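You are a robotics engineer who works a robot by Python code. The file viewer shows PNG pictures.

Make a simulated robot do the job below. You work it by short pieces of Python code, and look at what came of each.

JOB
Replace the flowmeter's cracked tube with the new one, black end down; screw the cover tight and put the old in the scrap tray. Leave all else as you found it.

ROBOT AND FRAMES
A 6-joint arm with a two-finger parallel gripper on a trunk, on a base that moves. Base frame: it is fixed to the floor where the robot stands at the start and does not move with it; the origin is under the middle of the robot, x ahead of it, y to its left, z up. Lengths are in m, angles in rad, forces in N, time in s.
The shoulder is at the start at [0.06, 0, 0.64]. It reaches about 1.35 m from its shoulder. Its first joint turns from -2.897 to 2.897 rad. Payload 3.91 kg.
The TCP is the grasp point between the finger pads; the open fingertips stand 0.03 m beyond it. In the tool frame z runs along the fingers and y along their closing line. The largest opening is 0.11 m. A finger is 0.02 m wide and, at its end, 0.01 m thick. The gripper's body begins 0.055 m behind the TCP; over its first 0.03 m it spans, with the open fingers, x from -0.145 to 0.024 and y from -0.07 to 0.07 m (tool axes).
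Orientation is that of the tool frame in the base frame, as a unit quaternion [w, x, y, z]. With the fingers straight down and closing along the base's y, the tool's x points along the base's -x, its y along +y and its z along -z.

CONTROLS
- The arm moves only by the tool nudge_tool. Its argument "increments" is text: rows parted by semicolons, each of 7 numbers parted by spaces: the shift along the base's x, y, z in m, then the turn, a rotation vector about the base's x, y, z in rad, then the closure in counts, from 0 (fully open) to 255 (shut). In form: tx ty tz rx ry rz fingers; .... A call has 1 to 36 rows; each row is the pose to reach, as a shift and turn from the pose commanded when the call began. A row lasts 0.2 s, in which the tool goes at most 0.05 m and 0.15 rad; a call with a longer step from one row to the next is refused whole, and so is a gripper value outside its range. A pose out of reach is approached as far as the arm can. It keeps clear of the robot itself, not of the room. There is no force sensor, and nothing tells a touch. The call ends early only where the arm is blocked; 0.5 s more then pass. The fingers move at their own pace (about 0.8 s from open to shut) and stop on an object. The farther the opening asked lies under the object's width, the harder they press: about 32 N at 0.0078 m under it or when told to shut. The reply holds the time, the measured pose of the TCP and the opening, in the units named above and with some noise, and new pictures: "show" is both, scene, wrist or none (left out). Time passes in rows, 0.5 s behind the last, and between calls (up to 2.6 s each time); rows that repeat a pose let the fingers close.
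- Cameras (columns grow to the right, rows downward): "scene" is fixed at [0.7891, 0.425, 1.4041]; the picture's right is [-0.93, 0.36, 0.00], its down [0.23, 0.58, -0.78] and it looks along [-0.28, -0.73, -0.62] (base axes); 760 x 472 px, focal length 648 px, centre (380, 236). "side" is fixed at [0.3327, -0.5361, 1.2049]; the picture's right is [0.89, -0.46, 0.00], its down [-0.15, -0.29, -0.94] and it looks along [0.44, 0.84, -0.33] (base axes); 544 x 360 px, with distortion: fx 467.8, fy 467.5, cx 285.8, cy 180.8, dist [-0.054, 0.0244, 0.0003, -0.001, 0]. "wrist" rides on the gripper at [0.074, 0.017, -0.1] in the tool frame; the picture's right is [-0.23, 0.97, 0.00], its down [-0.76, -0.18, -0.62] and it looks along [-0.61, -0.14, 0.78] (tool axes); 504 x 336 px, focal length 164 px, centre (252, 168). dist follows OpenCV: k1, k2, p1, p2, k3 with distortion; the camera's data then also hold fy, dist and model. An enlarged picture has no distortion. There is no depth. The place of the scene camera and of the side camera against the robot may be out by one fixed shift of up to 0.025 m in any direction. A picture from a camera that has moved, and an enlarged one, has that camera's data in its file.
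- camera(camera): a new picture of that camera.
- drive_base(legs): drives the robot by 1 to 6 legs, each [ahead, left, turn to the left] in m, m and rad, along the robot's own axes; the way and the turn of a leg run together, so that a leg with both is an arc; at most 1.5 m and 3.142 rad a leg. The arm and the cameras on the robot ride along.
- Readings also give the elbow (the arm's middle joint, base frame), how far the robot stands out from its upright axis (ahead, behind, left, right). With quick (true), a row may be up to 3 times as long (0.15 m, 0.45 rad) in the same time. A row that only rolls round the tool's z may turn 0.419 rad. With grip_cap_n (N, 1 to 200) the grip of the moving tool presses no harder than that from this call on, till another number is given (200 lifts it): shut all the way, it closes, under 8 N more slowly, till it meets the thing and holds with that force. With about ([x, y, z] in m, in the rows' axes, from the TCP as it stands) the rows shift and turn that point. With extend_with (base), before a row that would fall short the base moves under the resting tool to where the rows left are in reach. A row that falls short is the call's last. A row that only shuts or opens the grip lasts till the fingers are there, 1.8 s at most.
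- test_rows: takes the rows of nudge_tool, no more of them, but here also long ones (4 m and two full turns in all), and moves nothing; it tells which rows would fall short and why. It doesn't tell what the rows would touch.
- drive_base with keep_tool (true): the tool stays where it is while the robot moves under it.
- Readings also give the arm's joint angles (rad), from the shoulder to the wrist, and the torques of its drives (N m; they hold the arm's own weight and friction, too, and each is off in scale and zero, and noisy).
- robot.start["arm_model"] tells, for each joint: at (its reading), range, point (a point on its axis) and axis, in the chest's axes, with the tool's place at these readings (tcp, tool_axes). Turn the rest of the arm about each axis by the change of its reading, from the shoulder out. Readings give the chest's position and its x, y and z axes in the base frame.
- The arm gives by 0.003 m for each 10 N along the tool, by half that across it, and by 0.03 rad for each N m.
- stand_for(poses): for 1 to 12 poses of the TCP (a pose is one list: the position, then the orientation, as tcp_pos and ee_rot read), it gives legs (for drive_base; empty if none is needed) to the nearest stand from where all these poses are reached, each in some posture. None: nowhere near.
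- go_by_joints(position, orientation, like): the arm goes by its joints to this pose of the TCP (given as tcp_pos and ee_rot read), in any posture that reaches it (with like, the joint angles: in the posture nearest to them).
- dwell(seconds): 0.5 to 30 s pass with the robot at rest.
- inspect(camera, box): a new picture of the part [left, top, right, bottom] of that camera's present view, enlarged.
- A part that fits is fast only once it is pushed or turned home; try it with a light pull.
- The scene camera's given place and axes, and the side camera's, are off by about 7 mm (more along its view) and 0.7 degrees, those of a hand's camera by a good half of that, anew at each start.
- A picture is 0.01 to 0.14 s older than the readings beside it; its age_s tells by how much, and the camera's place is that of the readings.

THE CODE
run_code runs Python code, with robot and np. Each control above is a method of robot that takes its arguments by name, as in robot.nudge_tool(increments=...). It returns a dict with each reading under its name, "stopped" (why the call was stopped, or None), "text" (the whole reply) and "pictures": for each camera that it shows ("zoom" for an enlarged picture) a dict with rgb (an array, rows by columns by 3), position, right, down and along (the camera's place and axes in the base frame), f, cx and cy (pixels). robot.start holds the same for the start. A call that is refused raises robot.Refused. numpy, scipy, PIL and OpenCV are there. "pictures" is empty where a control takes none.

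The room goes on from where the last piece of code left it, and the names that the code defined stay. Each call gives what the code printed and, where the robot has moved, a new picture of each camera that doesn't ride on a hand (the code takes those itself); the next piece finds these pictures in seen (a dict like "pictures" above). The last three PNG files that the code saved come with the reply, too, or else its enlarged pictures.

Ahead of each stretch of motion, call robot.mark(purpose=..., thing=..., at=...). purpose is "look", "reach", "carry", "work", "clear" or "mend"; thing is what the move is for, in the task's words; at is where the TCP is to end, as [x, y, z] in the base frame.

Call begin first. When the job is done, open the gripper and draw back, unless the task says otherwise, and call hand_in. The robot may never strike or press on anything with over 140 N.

Request:
begin()

```text
The code runs in /workdir/runs/start0.
time_s: 0.0
tcp_pos: [0.5765, -0.0541, 1.1042]
ee_rot: [-0.002, -0.001, 1.0, 0.0]
opening: 0.1099
joint angles: [0.105, -0.124, 0.0, 1.639, 0.0, 1.625, -0.105]
joint torques: [1.06, -17.81, 0.33, -21.11, 0.11, -0.27, 0.08]
elbow: [0.0333, 0.0017, 1.2347]
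robot x, y, heading: [-0.0013, -0.0043, -0.0]
stands out: [0.724, 0.305, 0.305, 0.305]
chest position: [0.0615, 0.0006, 0.6394]
chest axes: [[1.0, 0.0, -0.0024], [0.0, 1.0, 0.0002], [0.0024, -0.0002, 1.0]]
at 0 s; pictures: scene, side
```

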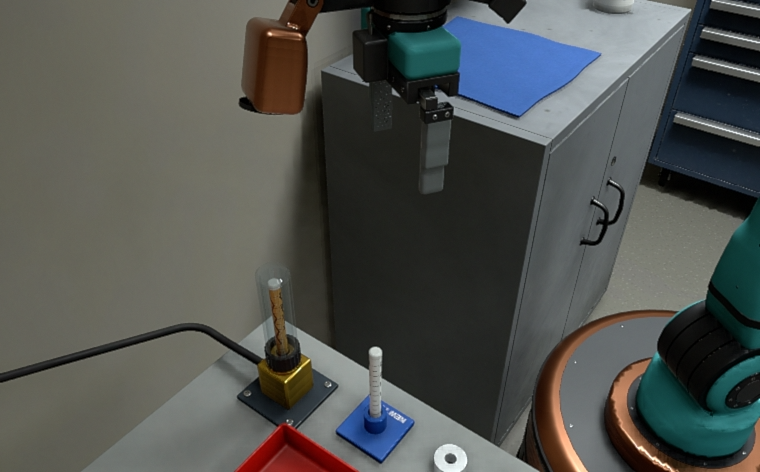

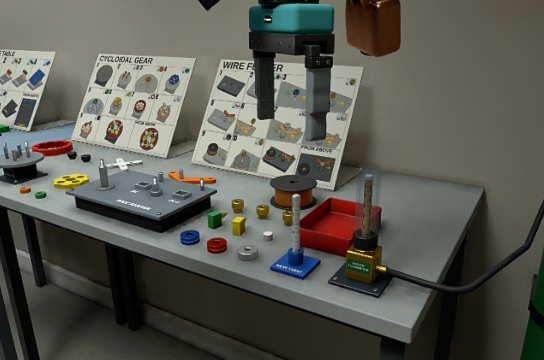

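```python
import json
print({k:(v if k!='pictures' else list(v.keys())) for k,v in robot.start.items() if k!='text'})
for k,p in robot.start['pictures'].items():
    print(k,{a:b for a,b in p.items() if a!='rgb'})
r=robot.inspect(camera='scene',box=[220,250,360,440])
r2=robot.inspect(camera='side',box=[310,155,410,305])
r3=robot.inspect(camera='scene',box=[320,330,460,470])
print(r['text'])
```

```text
{'stopped': None, 'time_s': 0.0, 'tcp_pos': [0.5765, -0.0541, 1.1042], 'ee_rot': [-0.002, -0.001, 1.0, 0.0], 'opening': 0.1099, 'joint angles': [0.105, -0.124, 0.0, 1.639, 0.0, 1.625, -0.105], 'joint torques': [1.06, -17.81, 0.33, -21.11, 0.11, -0.27, 0.08], 'elbow': [0.0333, 0.0017, 1.2347], 'robot x, y, heading': [-0.0013, -0.0043, -0.0], 'stands out': [0.724, 0.305, 0.305, 0.305], 'chest position': [0.0615, 0.0006, 0.6394], 'chest axes': [[1.0, 0.0, -0.0024], [0.0, 1.0, 0.0002], [0.0024, -0.0002, 1.0]], 'pictures': ['scene', 'wrist', 'side'], 'arm_model': {'at': [0.10402, -0.12339, 0.0, 1.63886, 0.0, 1.62455, -0.10402], 'range': [[-2.86234, 2.86234], [-1.46608, 2.05949], [0.0, 0.0], [0.03491, 2.56563], [-2.86234, 2.86234], [-2.00713, 2.00713], [-3.00197, 3.00197]], 'point': [[-0.0012, 0.0001, -0.1493], [-0.0015, 0.0001, 0.0007], [-0.0237, 0.0024, 0.1771], [-0.0299, 0.003, 0.5946], [0.1413, -0.0149, 0.6508], [0.5108, -0.0534, 0.6723], [0.5111, -0.0534, 0.6023]], 'axis': [[0.0024, -0.0002, -1.0], [0.1038, 0.9946, 0.0001], [0.0, 0.0, 0.0], [0.1038, 0.9946, 0.0001], [0.9929, -0.1036, 0.0577], [0.1038, 0.9946, 0.0002], [0.0039, -0.0002, -1.0]], 'slides': [False, False, False, False, False, False, False], 'tcp': [0.5116, -0.0535, 0.4673], 'tool_axes': [[-1.0, 0.0, -0.0039], [0.0, 1.0, -0.0002], [0.0039, -0.0002, -1.0]]}}
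scene {'position': array([0.7891, 0.425 , 1.4041]), 'right': array([-0.9326,  0.3609,  0.    ]), 'down': array([ 0.225 ,  0.5814, -0.7818]), 'along': array([-0.2822, -0.7292, -0.6235]), 'f': 648.4, 'cx': 380.0, 'cy': 236.0, 'age_s': 0.054}
wrist {'position': array([ 0.5037, -0.036 ,  1.2037]), 'right': array([2.277e-01, 9.738e-01, 3.000e-04]), 'down': array([ 0.7632, -0.1786,  0.621 ]), 'along': array([ 0.6047, -0.1411, -0.7838]), 'f': 164.5, 'cx': 252.0, 'cy': 168.0, 'age_s': 0.051}
side {'position': array([ 0.3327, -0.5361,  1.2049]), 'right': array([ 0.8855, -0.4647,  0.    ]), 'down': array([-0.1527, -0.291 , -0.9445]), 'along': array([ 0.4389,  0.8363, -0.3286]), 'f': 467.8, 'cx': 285.8, 'cy': 180.8, 'fy': 467.5, 'dist': array([-0.054 ,  0.0244,  0.0003, -0.001 ,  0.    ]), 'model': 'radial', 'age_s': 0.039}
2.48 times; it has an f, cx and cy of its own
at 0 s; pictures: 002_zoom.png, 003_zoom.png, 004_zoom.png
```

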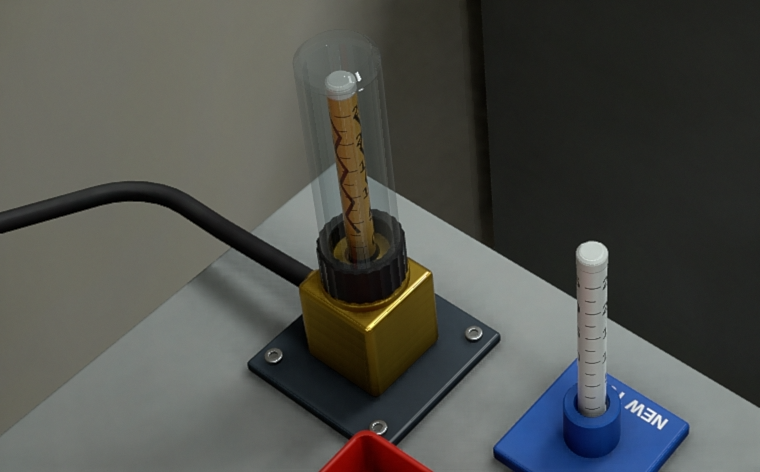

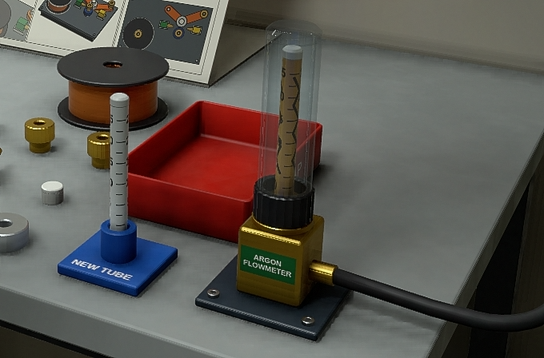

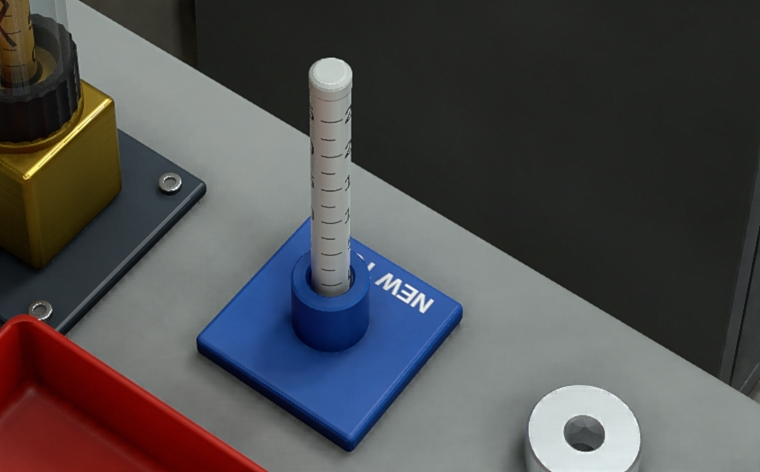

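```python
from PIL import Image
import cv2
def save(p,name,scale=1):
    a=p['rgb'] if isinstance(p,dict) else p
    im=Image.fromarray(np.asarray(a).astype(np.uint8))
    if scale!=1: im=im.resize((int(im.width*scale),int(im.height*scale)),Image.LANCZOS)
    im.save(name)
w=robot.camera(camera='wrist')
print(w['text'])
save(w['pictures']['wrist'],'w0.png',2)
def zoom(cam,box):
    r=robot.inspect(camera=cam,box=box); return r['pictures']['zoom']
z1=zoom('side',[270,190,330,280]); save(z1,'z1.png',2)
z2=zoom('side',[330,165,400,300]); save(z2,'z2.png',2)
print({a:b for a,b in z1.items() if a!='rgb'}, z1['rgb'].shape)
print({a:b for a,b in z2.items() if a!='rgb'})
```

```text
taken
{'position': array([ 0.3327, -0.5361,  1.2049]), 'right': array([ 0.8855, -0.4647,  0.    ]), 'down': array([-0.1527, -0.291 , -0.9445]), 'along': array([ 0.4389,  0.8363, -0.3286]), 'f': 1855.4, 'cx': 215.3, 'cy': -36.6, 'age_s': 0.039} (358, 544, 3)
{'position': array([ 0.3327, -0.5361,  1.2049]), 'right': array([ 0.8855, -0.4647,  0.    ]), 'down': array([-0.1527, -0.291 , -0.9445]), 'along': array([ 0.4389,  0.8363, -0.3286]), 'f': 1233.0, 'cx': 62.1, 'cy': 41.8, 'age_s': 0.039}
at 0 s; pictures: w0.png, z1.png, z2.png
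```

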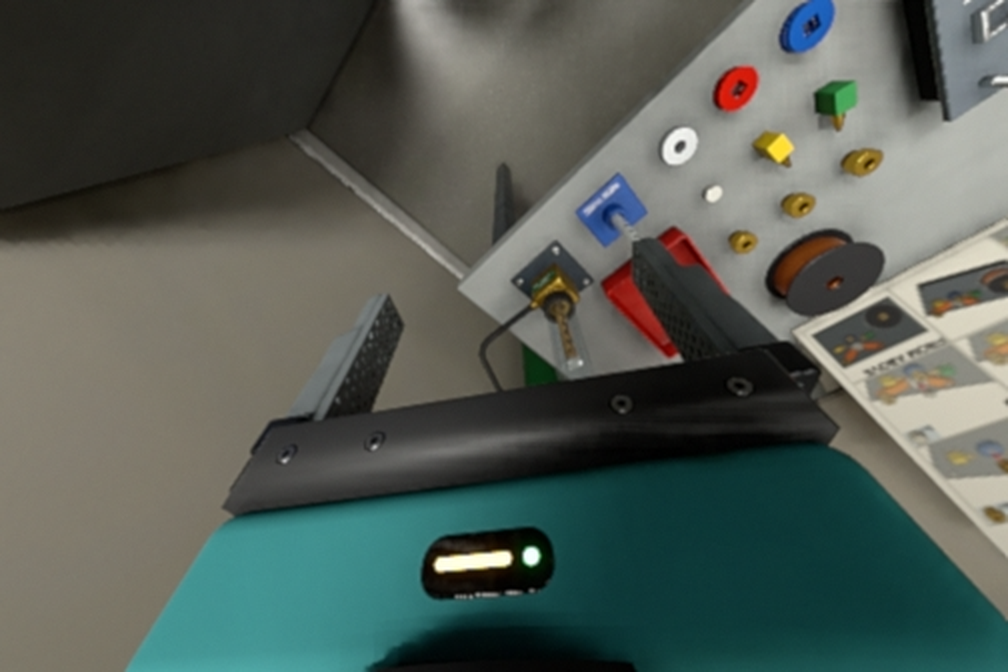

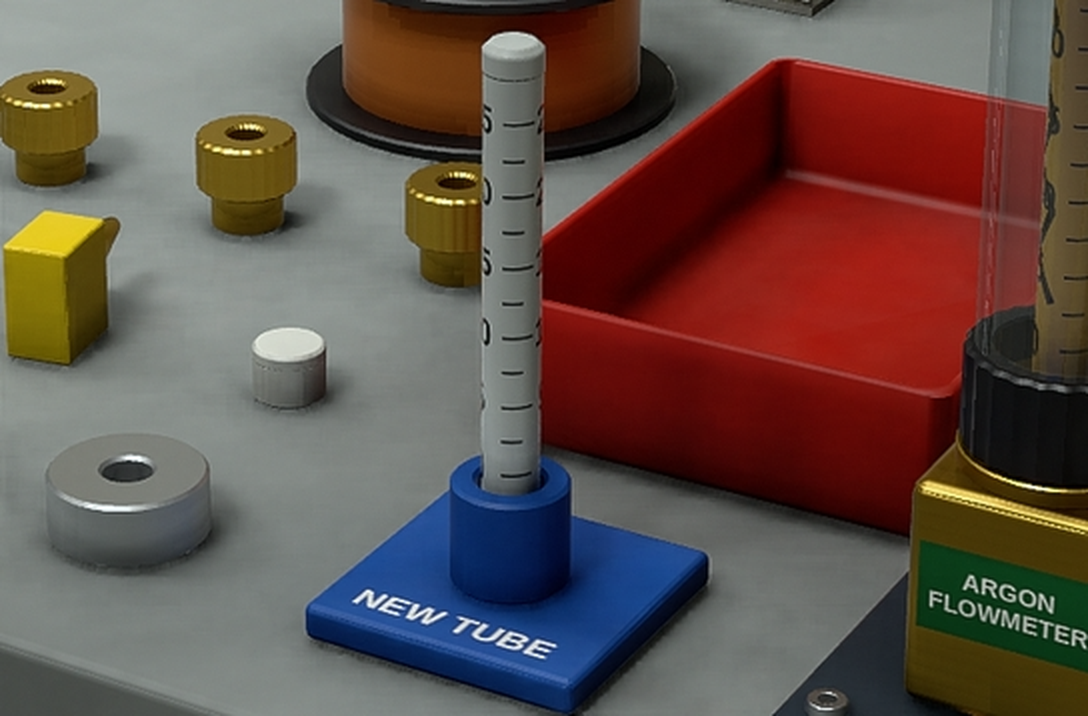

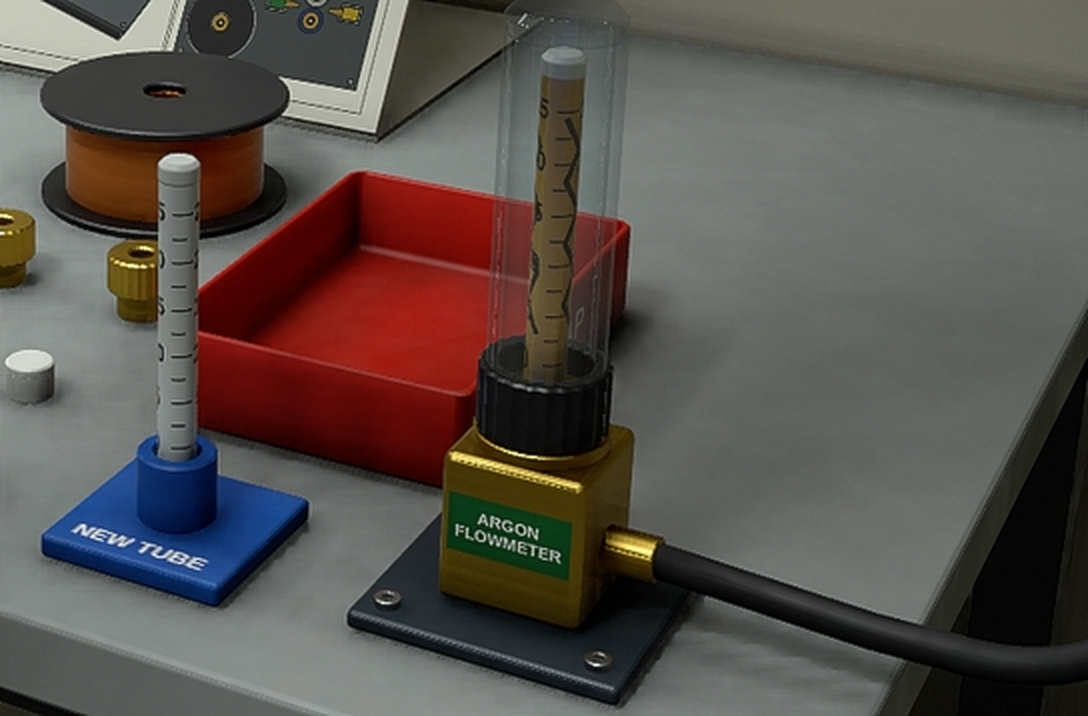

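```python
from scipy.spatial.transform import Rotation as Rot
def ray(p,u,v):
    x=(u-p['cx'])/p['f']; y=(v-p['cy'])/p.get('fy',p['f'])
    if 'dist' in p:
        q=cv2.undistortPoints(np.array([[[x,y]]],float),np.eye(3),np.array(p['dist'],float))[0,0]; x,y=q
    d=np.array(p['along'])+x*np.array(p['right'])+y*np.array(p['down'])
    return np.array(p['position'],float),d/np.linalg.norm(d)
def proj(p,X):
    d=np.array(X,float)-p['position']; z=d@p['along']; x=d@p['right']/z; y=d@p['down']/z
    if 'dist' in p:
        k1,k2,p1,p2,k3=p['dist']; r2=x*x+y*y; s=1+k1*r2+k2*r2*r2+k3*r2**3
        x,y=x*s+2*p1*x*y+p2*(r2+2*x*x), y*s+p1*(r2+2*y*y)+2*p2*x*y
    return np.array([p['cx']+p['f']*x,p['cy']+p.get('fy',p['f'])*y])
def tri(rays):
    A=np.zeros((3,3));b=np.zeros(3)
    for o,d in rays:
        M=np.eye(3)-np.outer(d,d);A+=M;b+=M@o
    X=np.linalg.solve(A,b)
    return X,[float(np.linalg.norm(np.cross(X-o,d))) for o,d in rays]
def onz(r,z):
    o,d=r; return o+d*(z-o[2])/d[2]
def grid(p,name,scale=2,step=50):
    a=cv2.resize(np.asarray(p['rgb']).astype(np.uint8),None,fx=scale,fy=scale,interpolation=cv2.INTER_CUBIC)
    H,W=p['rgb'].shape[:2]
    for u in range(0,W,step):
        x=int((u+.5)*scale); cv2.line(a,(x,0),(x,8),(255,255,0),1); cv2.putText(a,str(u),(x+2,20),0,0.4,(255,255,0),1)
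    for v in range(0,H,step):
        y=int((v+.5)*scale); cv2.line(a,(0,y),(8,y),(255,255,0),1); cv2.putText(a,str(v),(10,y+4),0,0.4,(255,255,0),1)
    Image.fromarray(a).save(name)
np.set_printoptions(precision=4,suppress=True)
Z={}
Z['sc_f']=zoom('scene',[340,60,480,200]); 
Z['si_f']=zoom('side',[240,30,350,150]); 
Z['sc_m']=zoom('scene',[230,255,350,435])
save(Z['sc_f'],'a.png',2);save(Z['si_f'],'b.png',2);save(Z['sc_m'],'c.png',2)
for k in Z: print(k,Z[k]['f'],Z[k]['cx'],Z[k]['cy'],Z[k]['rgb'].shape)
```

```text
sc_f 2186.1 278.9 593.4 (472, 760, 3)
si_f 1384.4 244.3 449.6 (358, 544, 3)
sc_m 1700.3 616.0 -49.8 (472, 760, 3)
at 0 s; pictures: a.png, b.png, c.png
```

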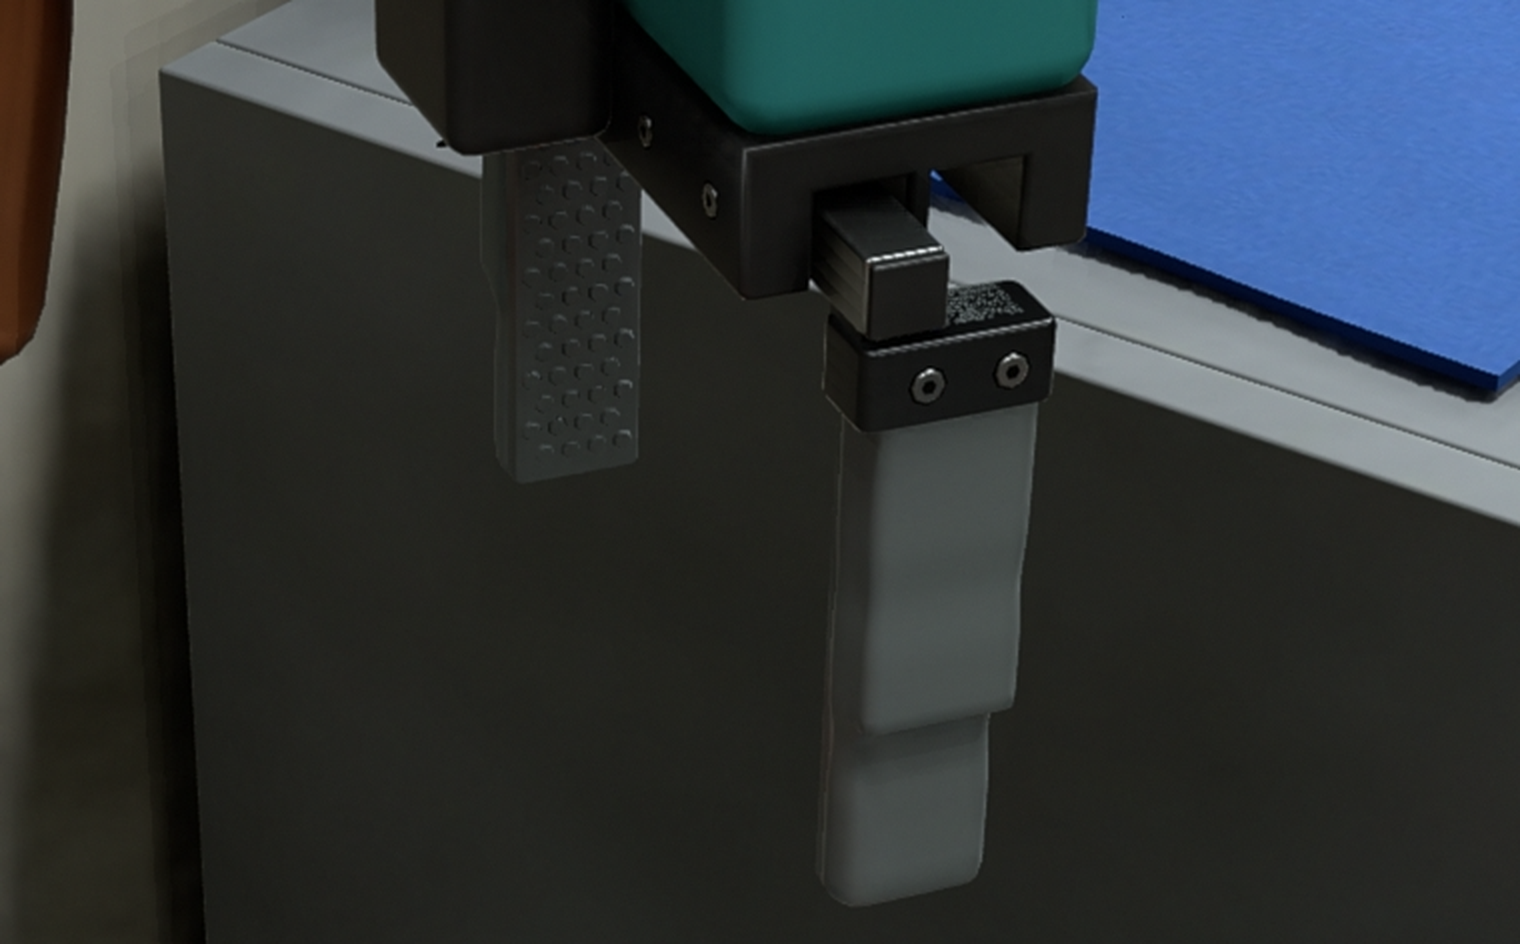

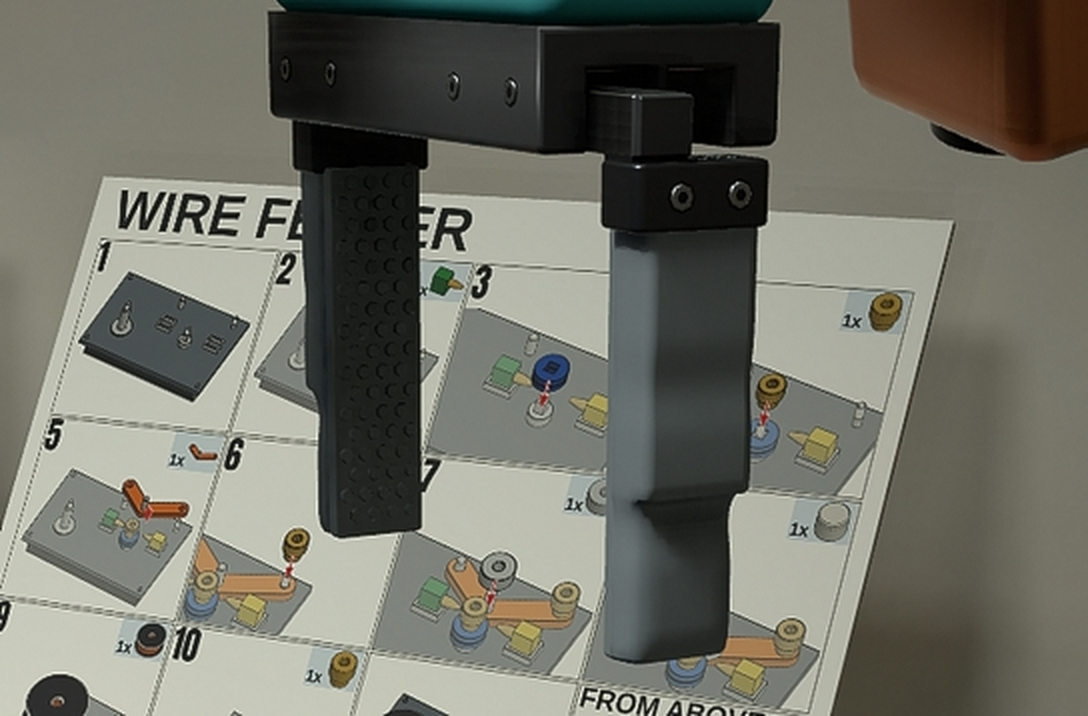

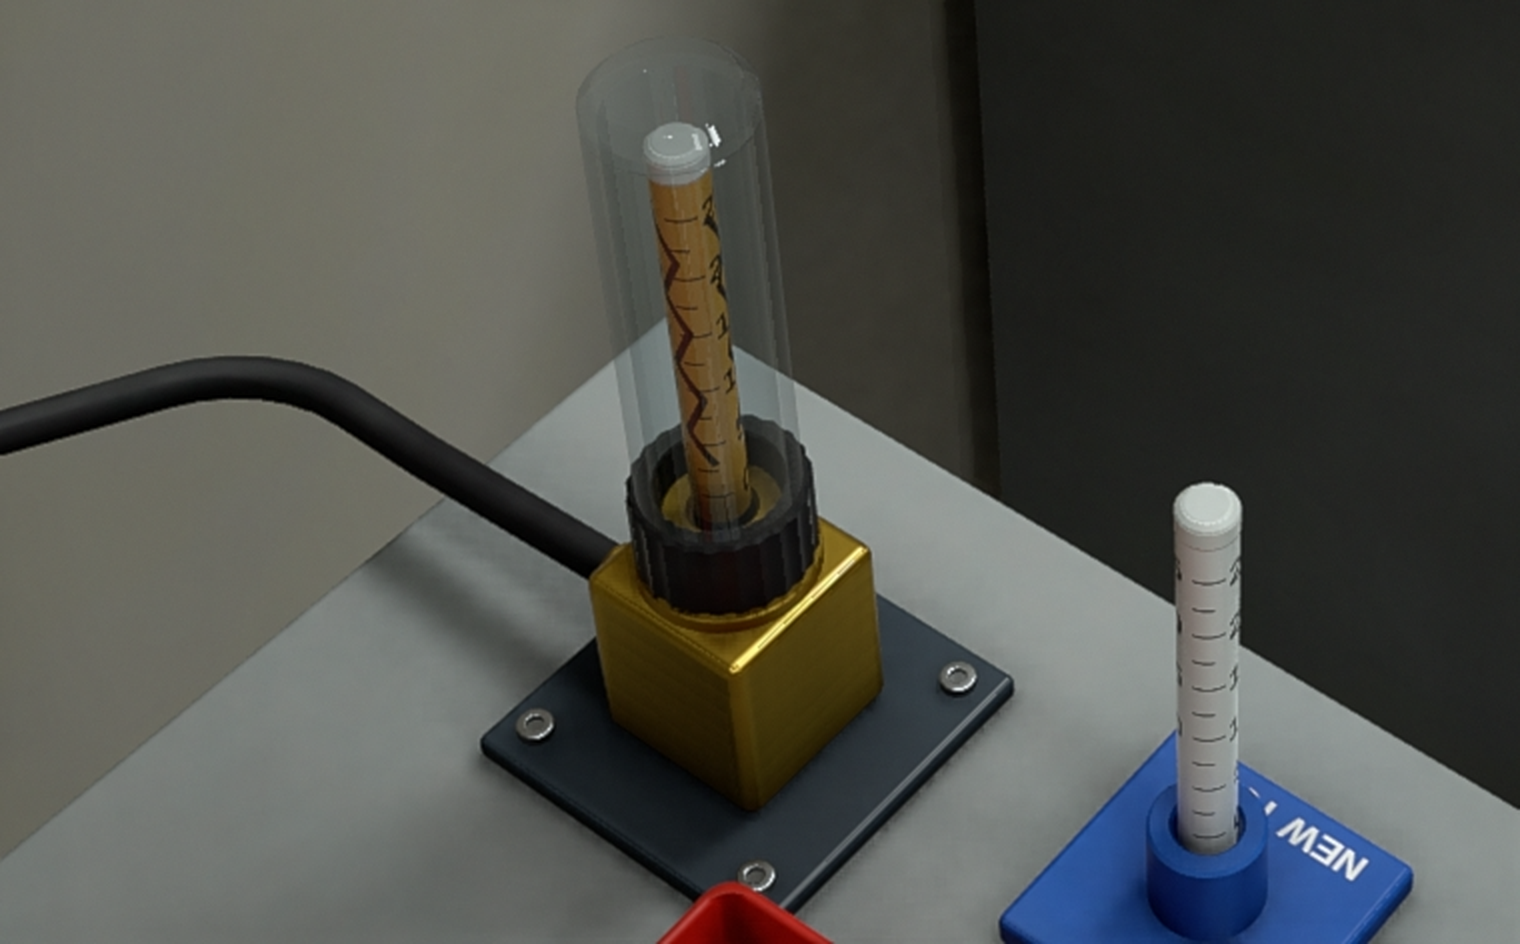

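```python
def h(u,v,s=2): return ((u+.5)/s-.5,(v+.5)/s-.5)
T0=np.array(robot.start['tcp_pos'])
sc,si=Z['sc_f'],Z['si_f']
for nm,X in [('far inner +x',T0+[.01,-.055,-.03]),('far inner -x',T0+[-.01,-.055,-.03]),('near outer +x',T0+[.01,.065,-.03]),('near outer -x',T0+[-.01,.065,-.03])]:
    print('scene',nm,proj(sc,X)*2)
for nm,X in [('far inner -x',T0+[-.01,.055,-.03]),('far inner +x',T0+[.01,.055,-.03]),('near outer -x',T0+[-.01,-.065,-.03]),('near outer +x',T0+[.01,-.065,-.03]),('near inner -x',T0+[-.01,-.055,-.03])]:
    print('side',nm,proj(si,X)*2)
m=Z['sc_m']
print('newtop',tri([ray(m,*h(1208,505)),ray(z2,*h(179,161))]))
print('oldtop',tri([ray(m,*h(677,144)),ray(z2,*h(564,54))]))
print('covtop',tri([ray(m,*h(669,105)),ray(z2,*h(568,10))]))
print('ringtop',tri([ray(m,*h(721,483)),ray(z2,*h(546,362))]))
print('holdertop',tri([ray(m,*h(1207,826)),ray(z2,*h(178,452))]))
print('screwA',tri([ray(m,*h(958,676)),ray(z2,*h(387,597))]))
wp=w['pictures']['wrist']
print({a:b for a,b in wp.items() if a!='rgb'})
Z['w1']=zoom('wrist',[240,80,350,195]); save(Z['w1'],'a.png',2.5)
Z['si_m']=zoom('side',[340,160,400,250]); save(Z['si_m'],'b.png',2.5)
Z['si_m2']=zoom('side',[320,225,400,305]); save(Z['si_m2'],'c.png',2.5)
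```

```text
scene far inner +x [532.2509 528.657 ]
scene far inner -x [656.4111 504.4002]
scene near outer +x [863.5297 966.754 ]
scene near outer -x [1003.4572  934.4422]
side far inner -x [290.649  580.1516]
side far inner +x [374.7892 570.7797]
side near outer -x [562.8193 710.9792]
side near outer +x [658.9952 697.455 ]
side near inner -x [535.9876 698.0817]
newtop (array([0.6522, 0.0479, 0.9494]), [0.004179687555515799, 0.004179687555515887])
oldtop (array([ 0.7244, -0.0321,  0.9928]), [0.005741016441969254, 0.005741016441969069])
covtop (array([ 0.7256, -0.0305,  1.0043]), [0.006279377528860877, 0.0062793775288609655])
ringtop (array([ 0.7248, -0.0324,  0.9021]), [0.005402530623667869, 0.005402530623667971])
holdertop (array([0.6523, 0.0469, 0.856 ]), [0.003993611001868626, 0.003993611001868485])
screwA (array([ 0.6821, -0.0225,  0.8342]), [0.004333847311484901, 0.0043338473114849715])
{'position': array([ 0.5037, -0.036 ,  1.2037]), 'right': array([0.2277, 0.9738, 0.0003]), 'down': array([ 0.7632, -0.1786,  0.621 ]), 'along': array([ 0.6047, -0.1411, -0.7838]), 'f': 164.5, 'cx': 252.0, 'cy': 168.0, 'age_s': 0.051}
at 0 s; pictures: a.png, b.png, c.png
```

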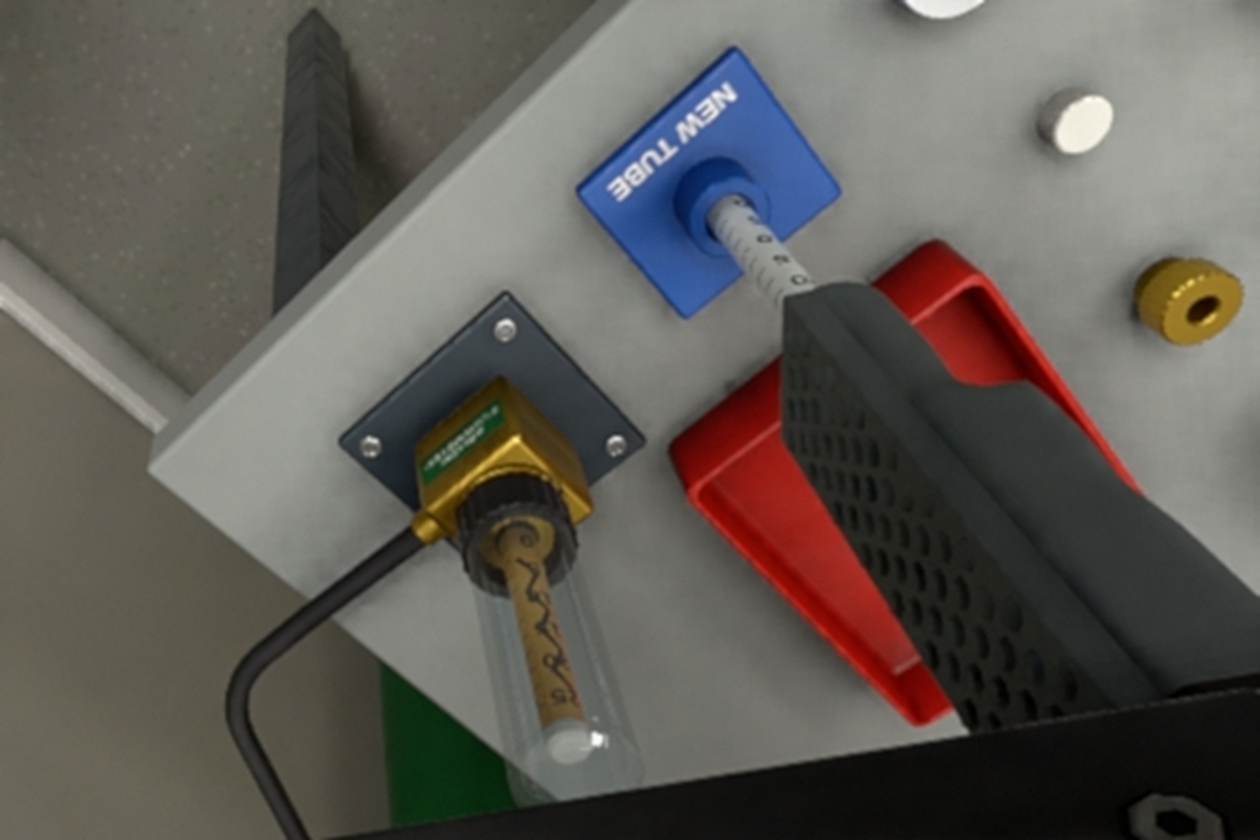

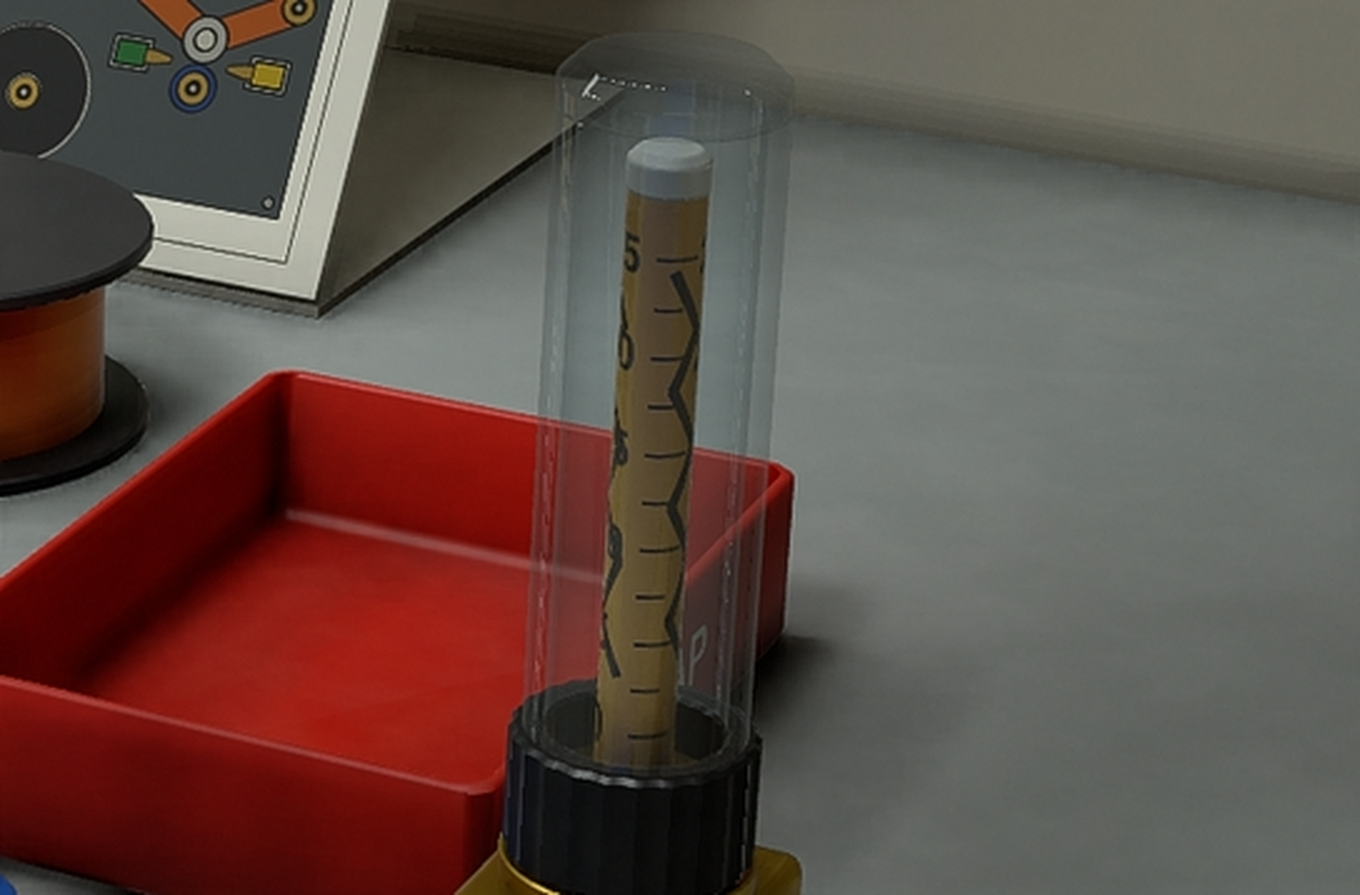

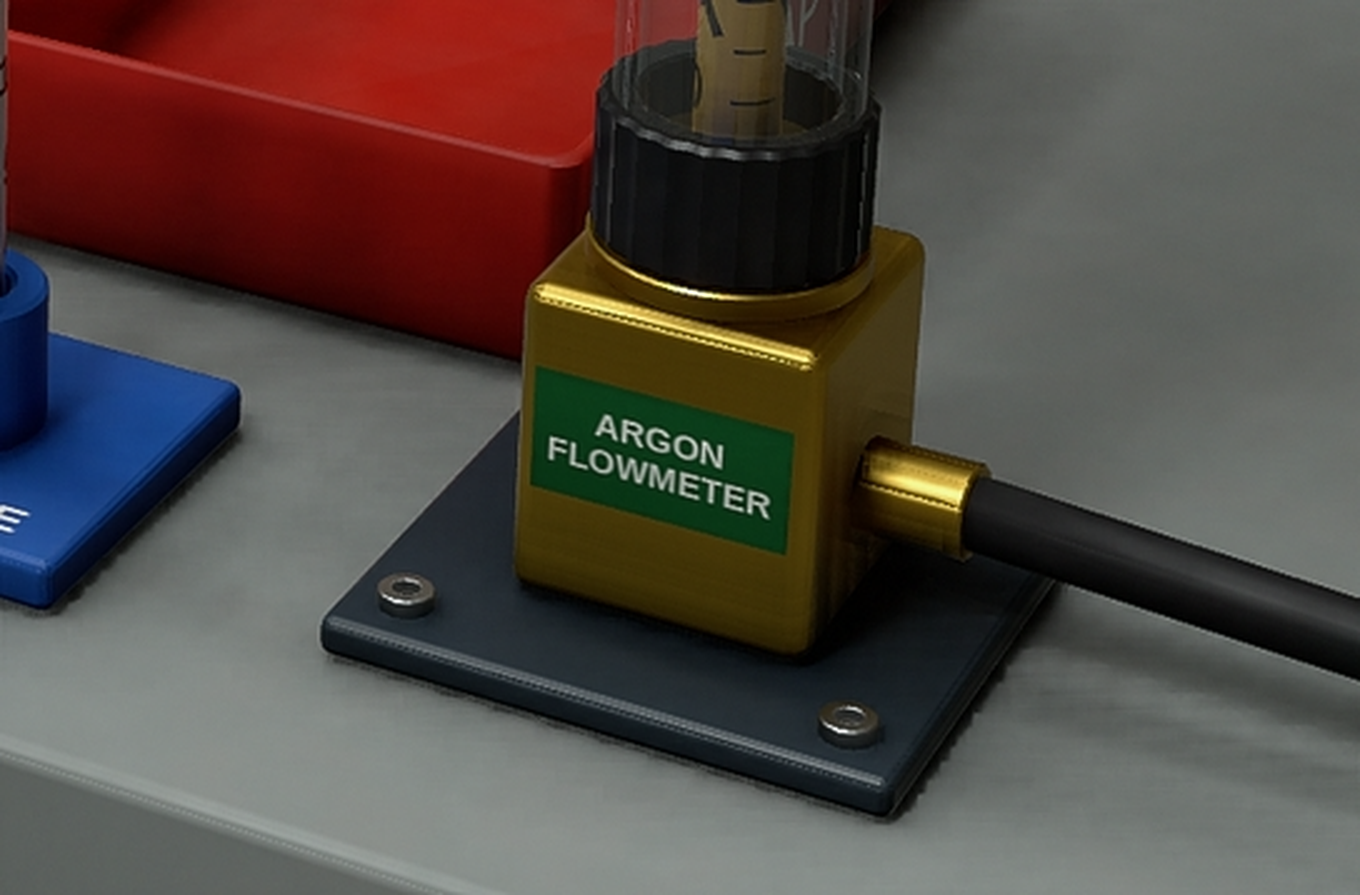

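```python
Z['s1']=zoom('scene',[228,350,355,429]); save(Z['s1'],'a.png',2)
Z['s2']=zoom('scene',[330,385,470,472]); save(Z['s2'],'b.png',2)
Z['d1']=zoom('side',[232,225,323,285]); save(Z['d1'],'c.png',2.5)
for k in ['s1','s2','d1']: print(k,Z[k]['f'],Z[k]['cx'],Z[k]['cy'],Z[k]['rgb'].shape)
```

```text
s1 3874.0 908.8 -681.1 (472, 760, 3)
s2 3517.8 271.5 -808.4 (472, 760, 3)
d1 2780.6 321.2 -263.1 (358, 544, 3)
at 0 s; pictures: a.png, b.png, c.png
```

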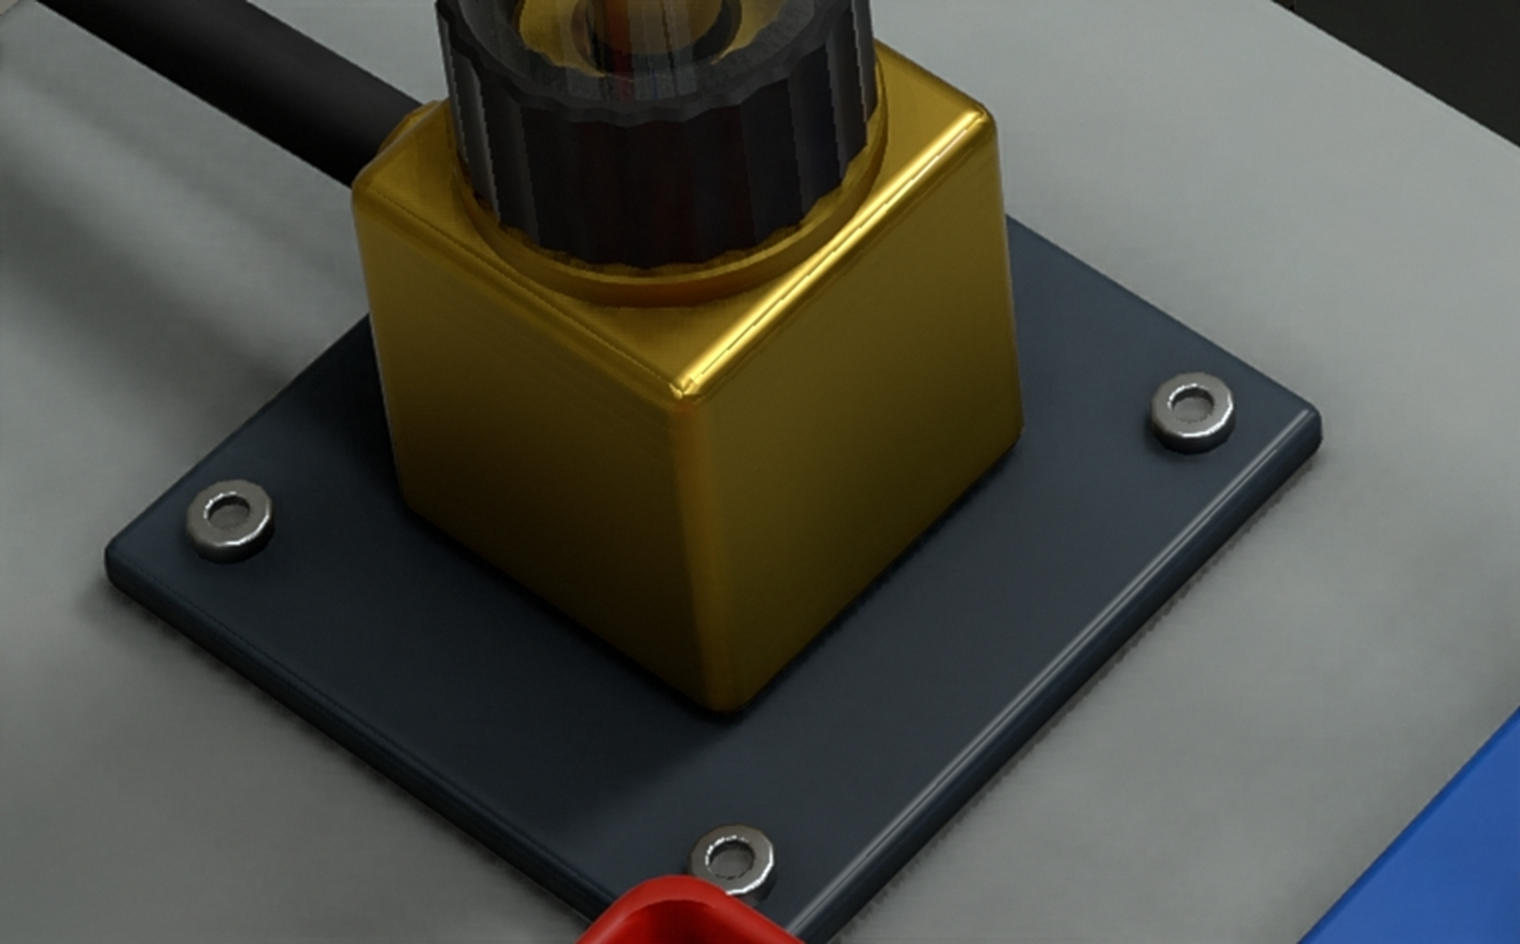

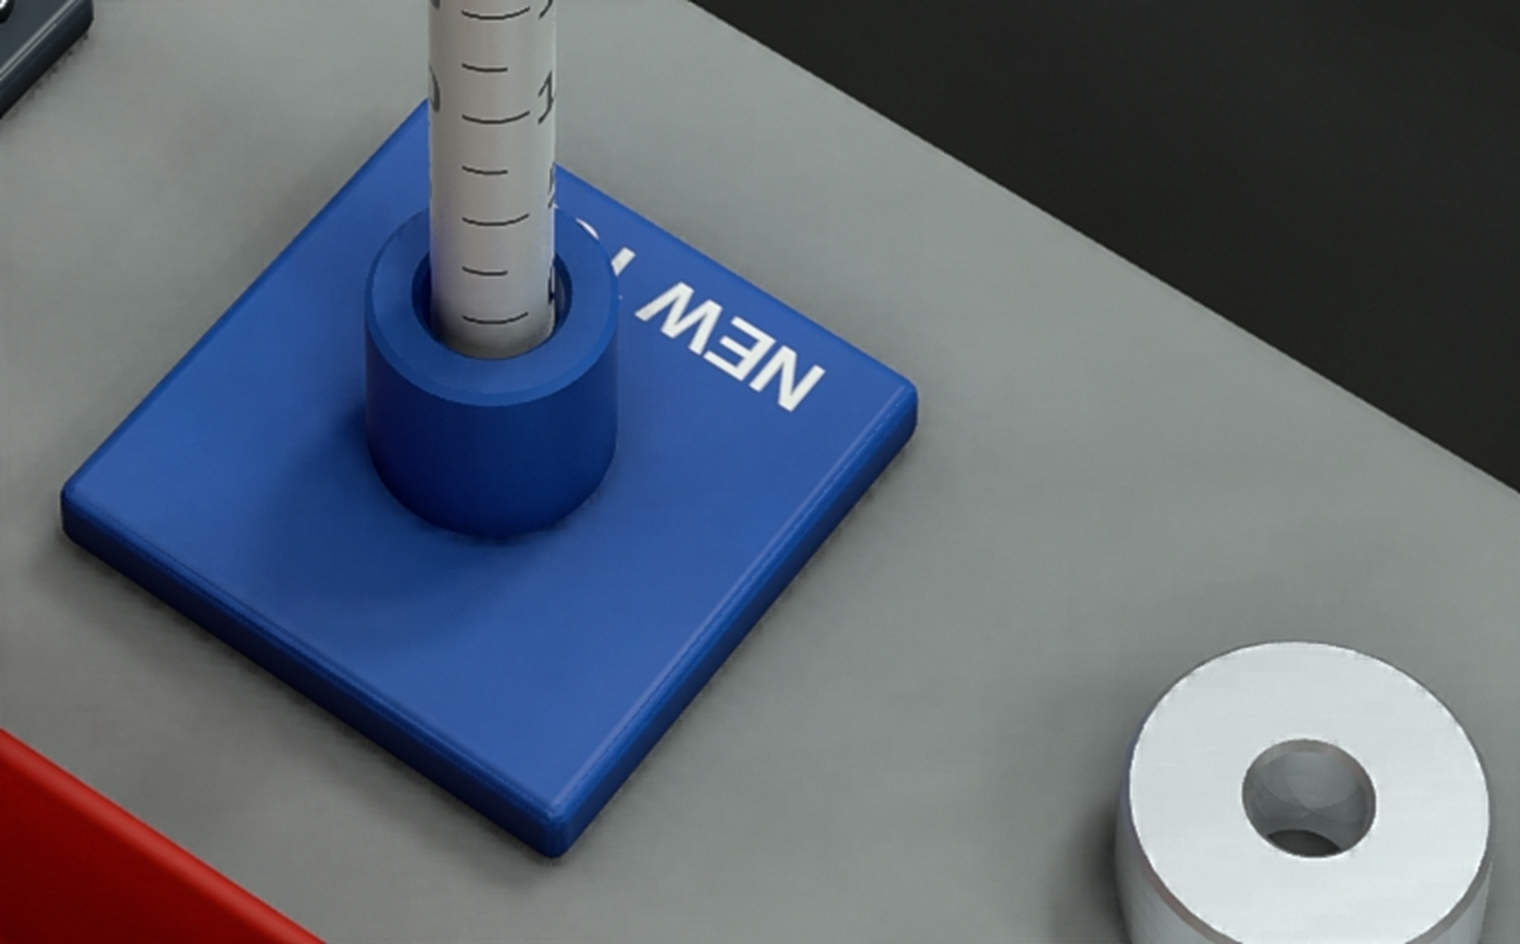

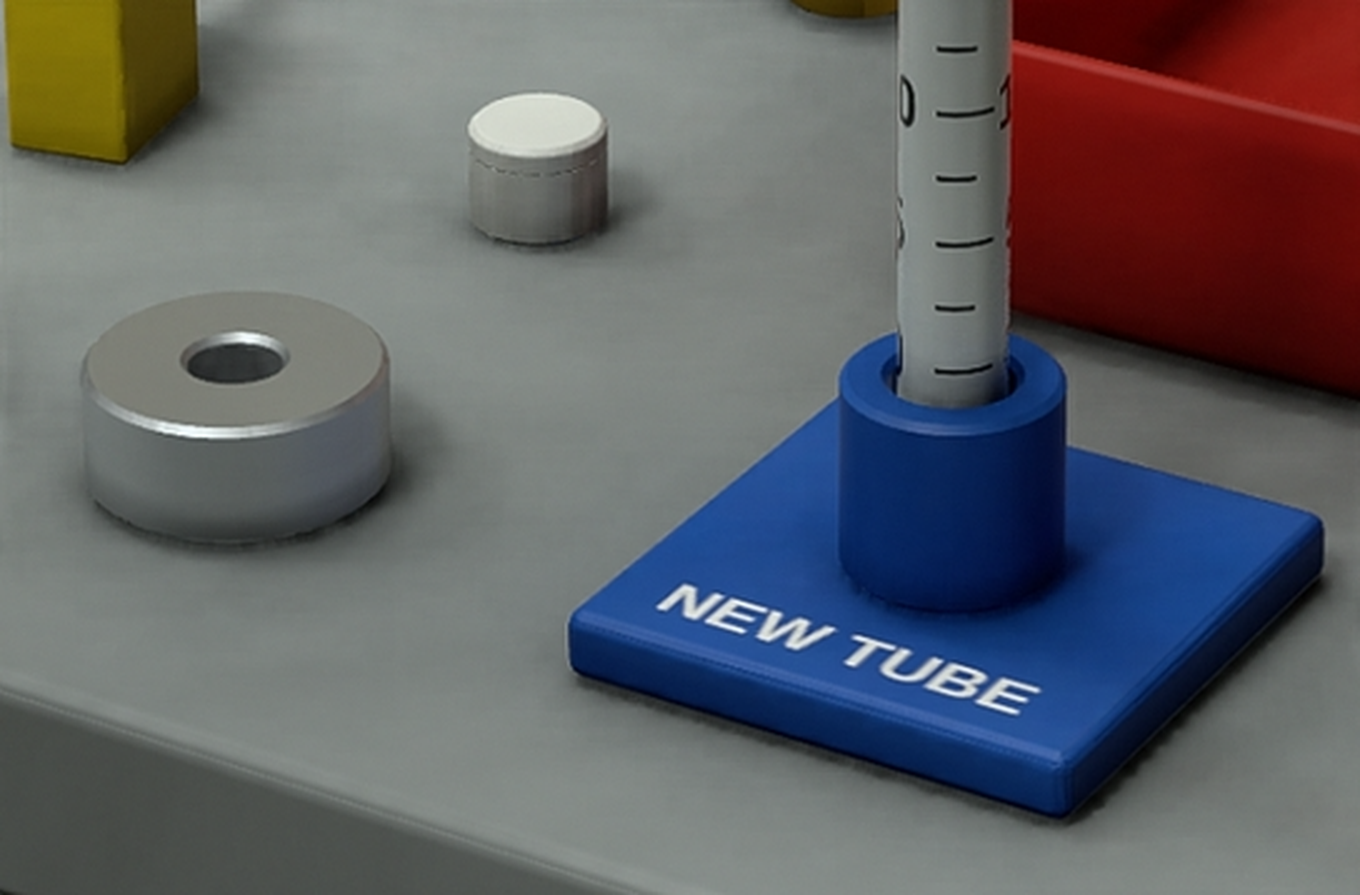

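```python
Z['w2']=zoom('wrist',[226,108,310,164]); save(Z['w2'],'a.png',2.5)
Z['w3']=zoom('wrist',[280,60,364,126]); save(Z['w3'],'b.png',2.5)
Z['s3']=zoom('scene',[215,255,342,334]); save(Z['s3'],'c.png',2)
for k in ['w2','w3','s3']: print(k,Z[k]['f'],Z[k]['cx'],Z[k]['cy'],Z[k]['rgb'].shape)
```

```text
w2 986.9 156.0 360.0 (336, 504, 3)
w3 837.3 -104.4 549.8 (336, 504, 3)
s3 3874.0 986.4 -113.5 (472, 760, 3)
at 0 s; pictures: a.png, b.png, c.png
```

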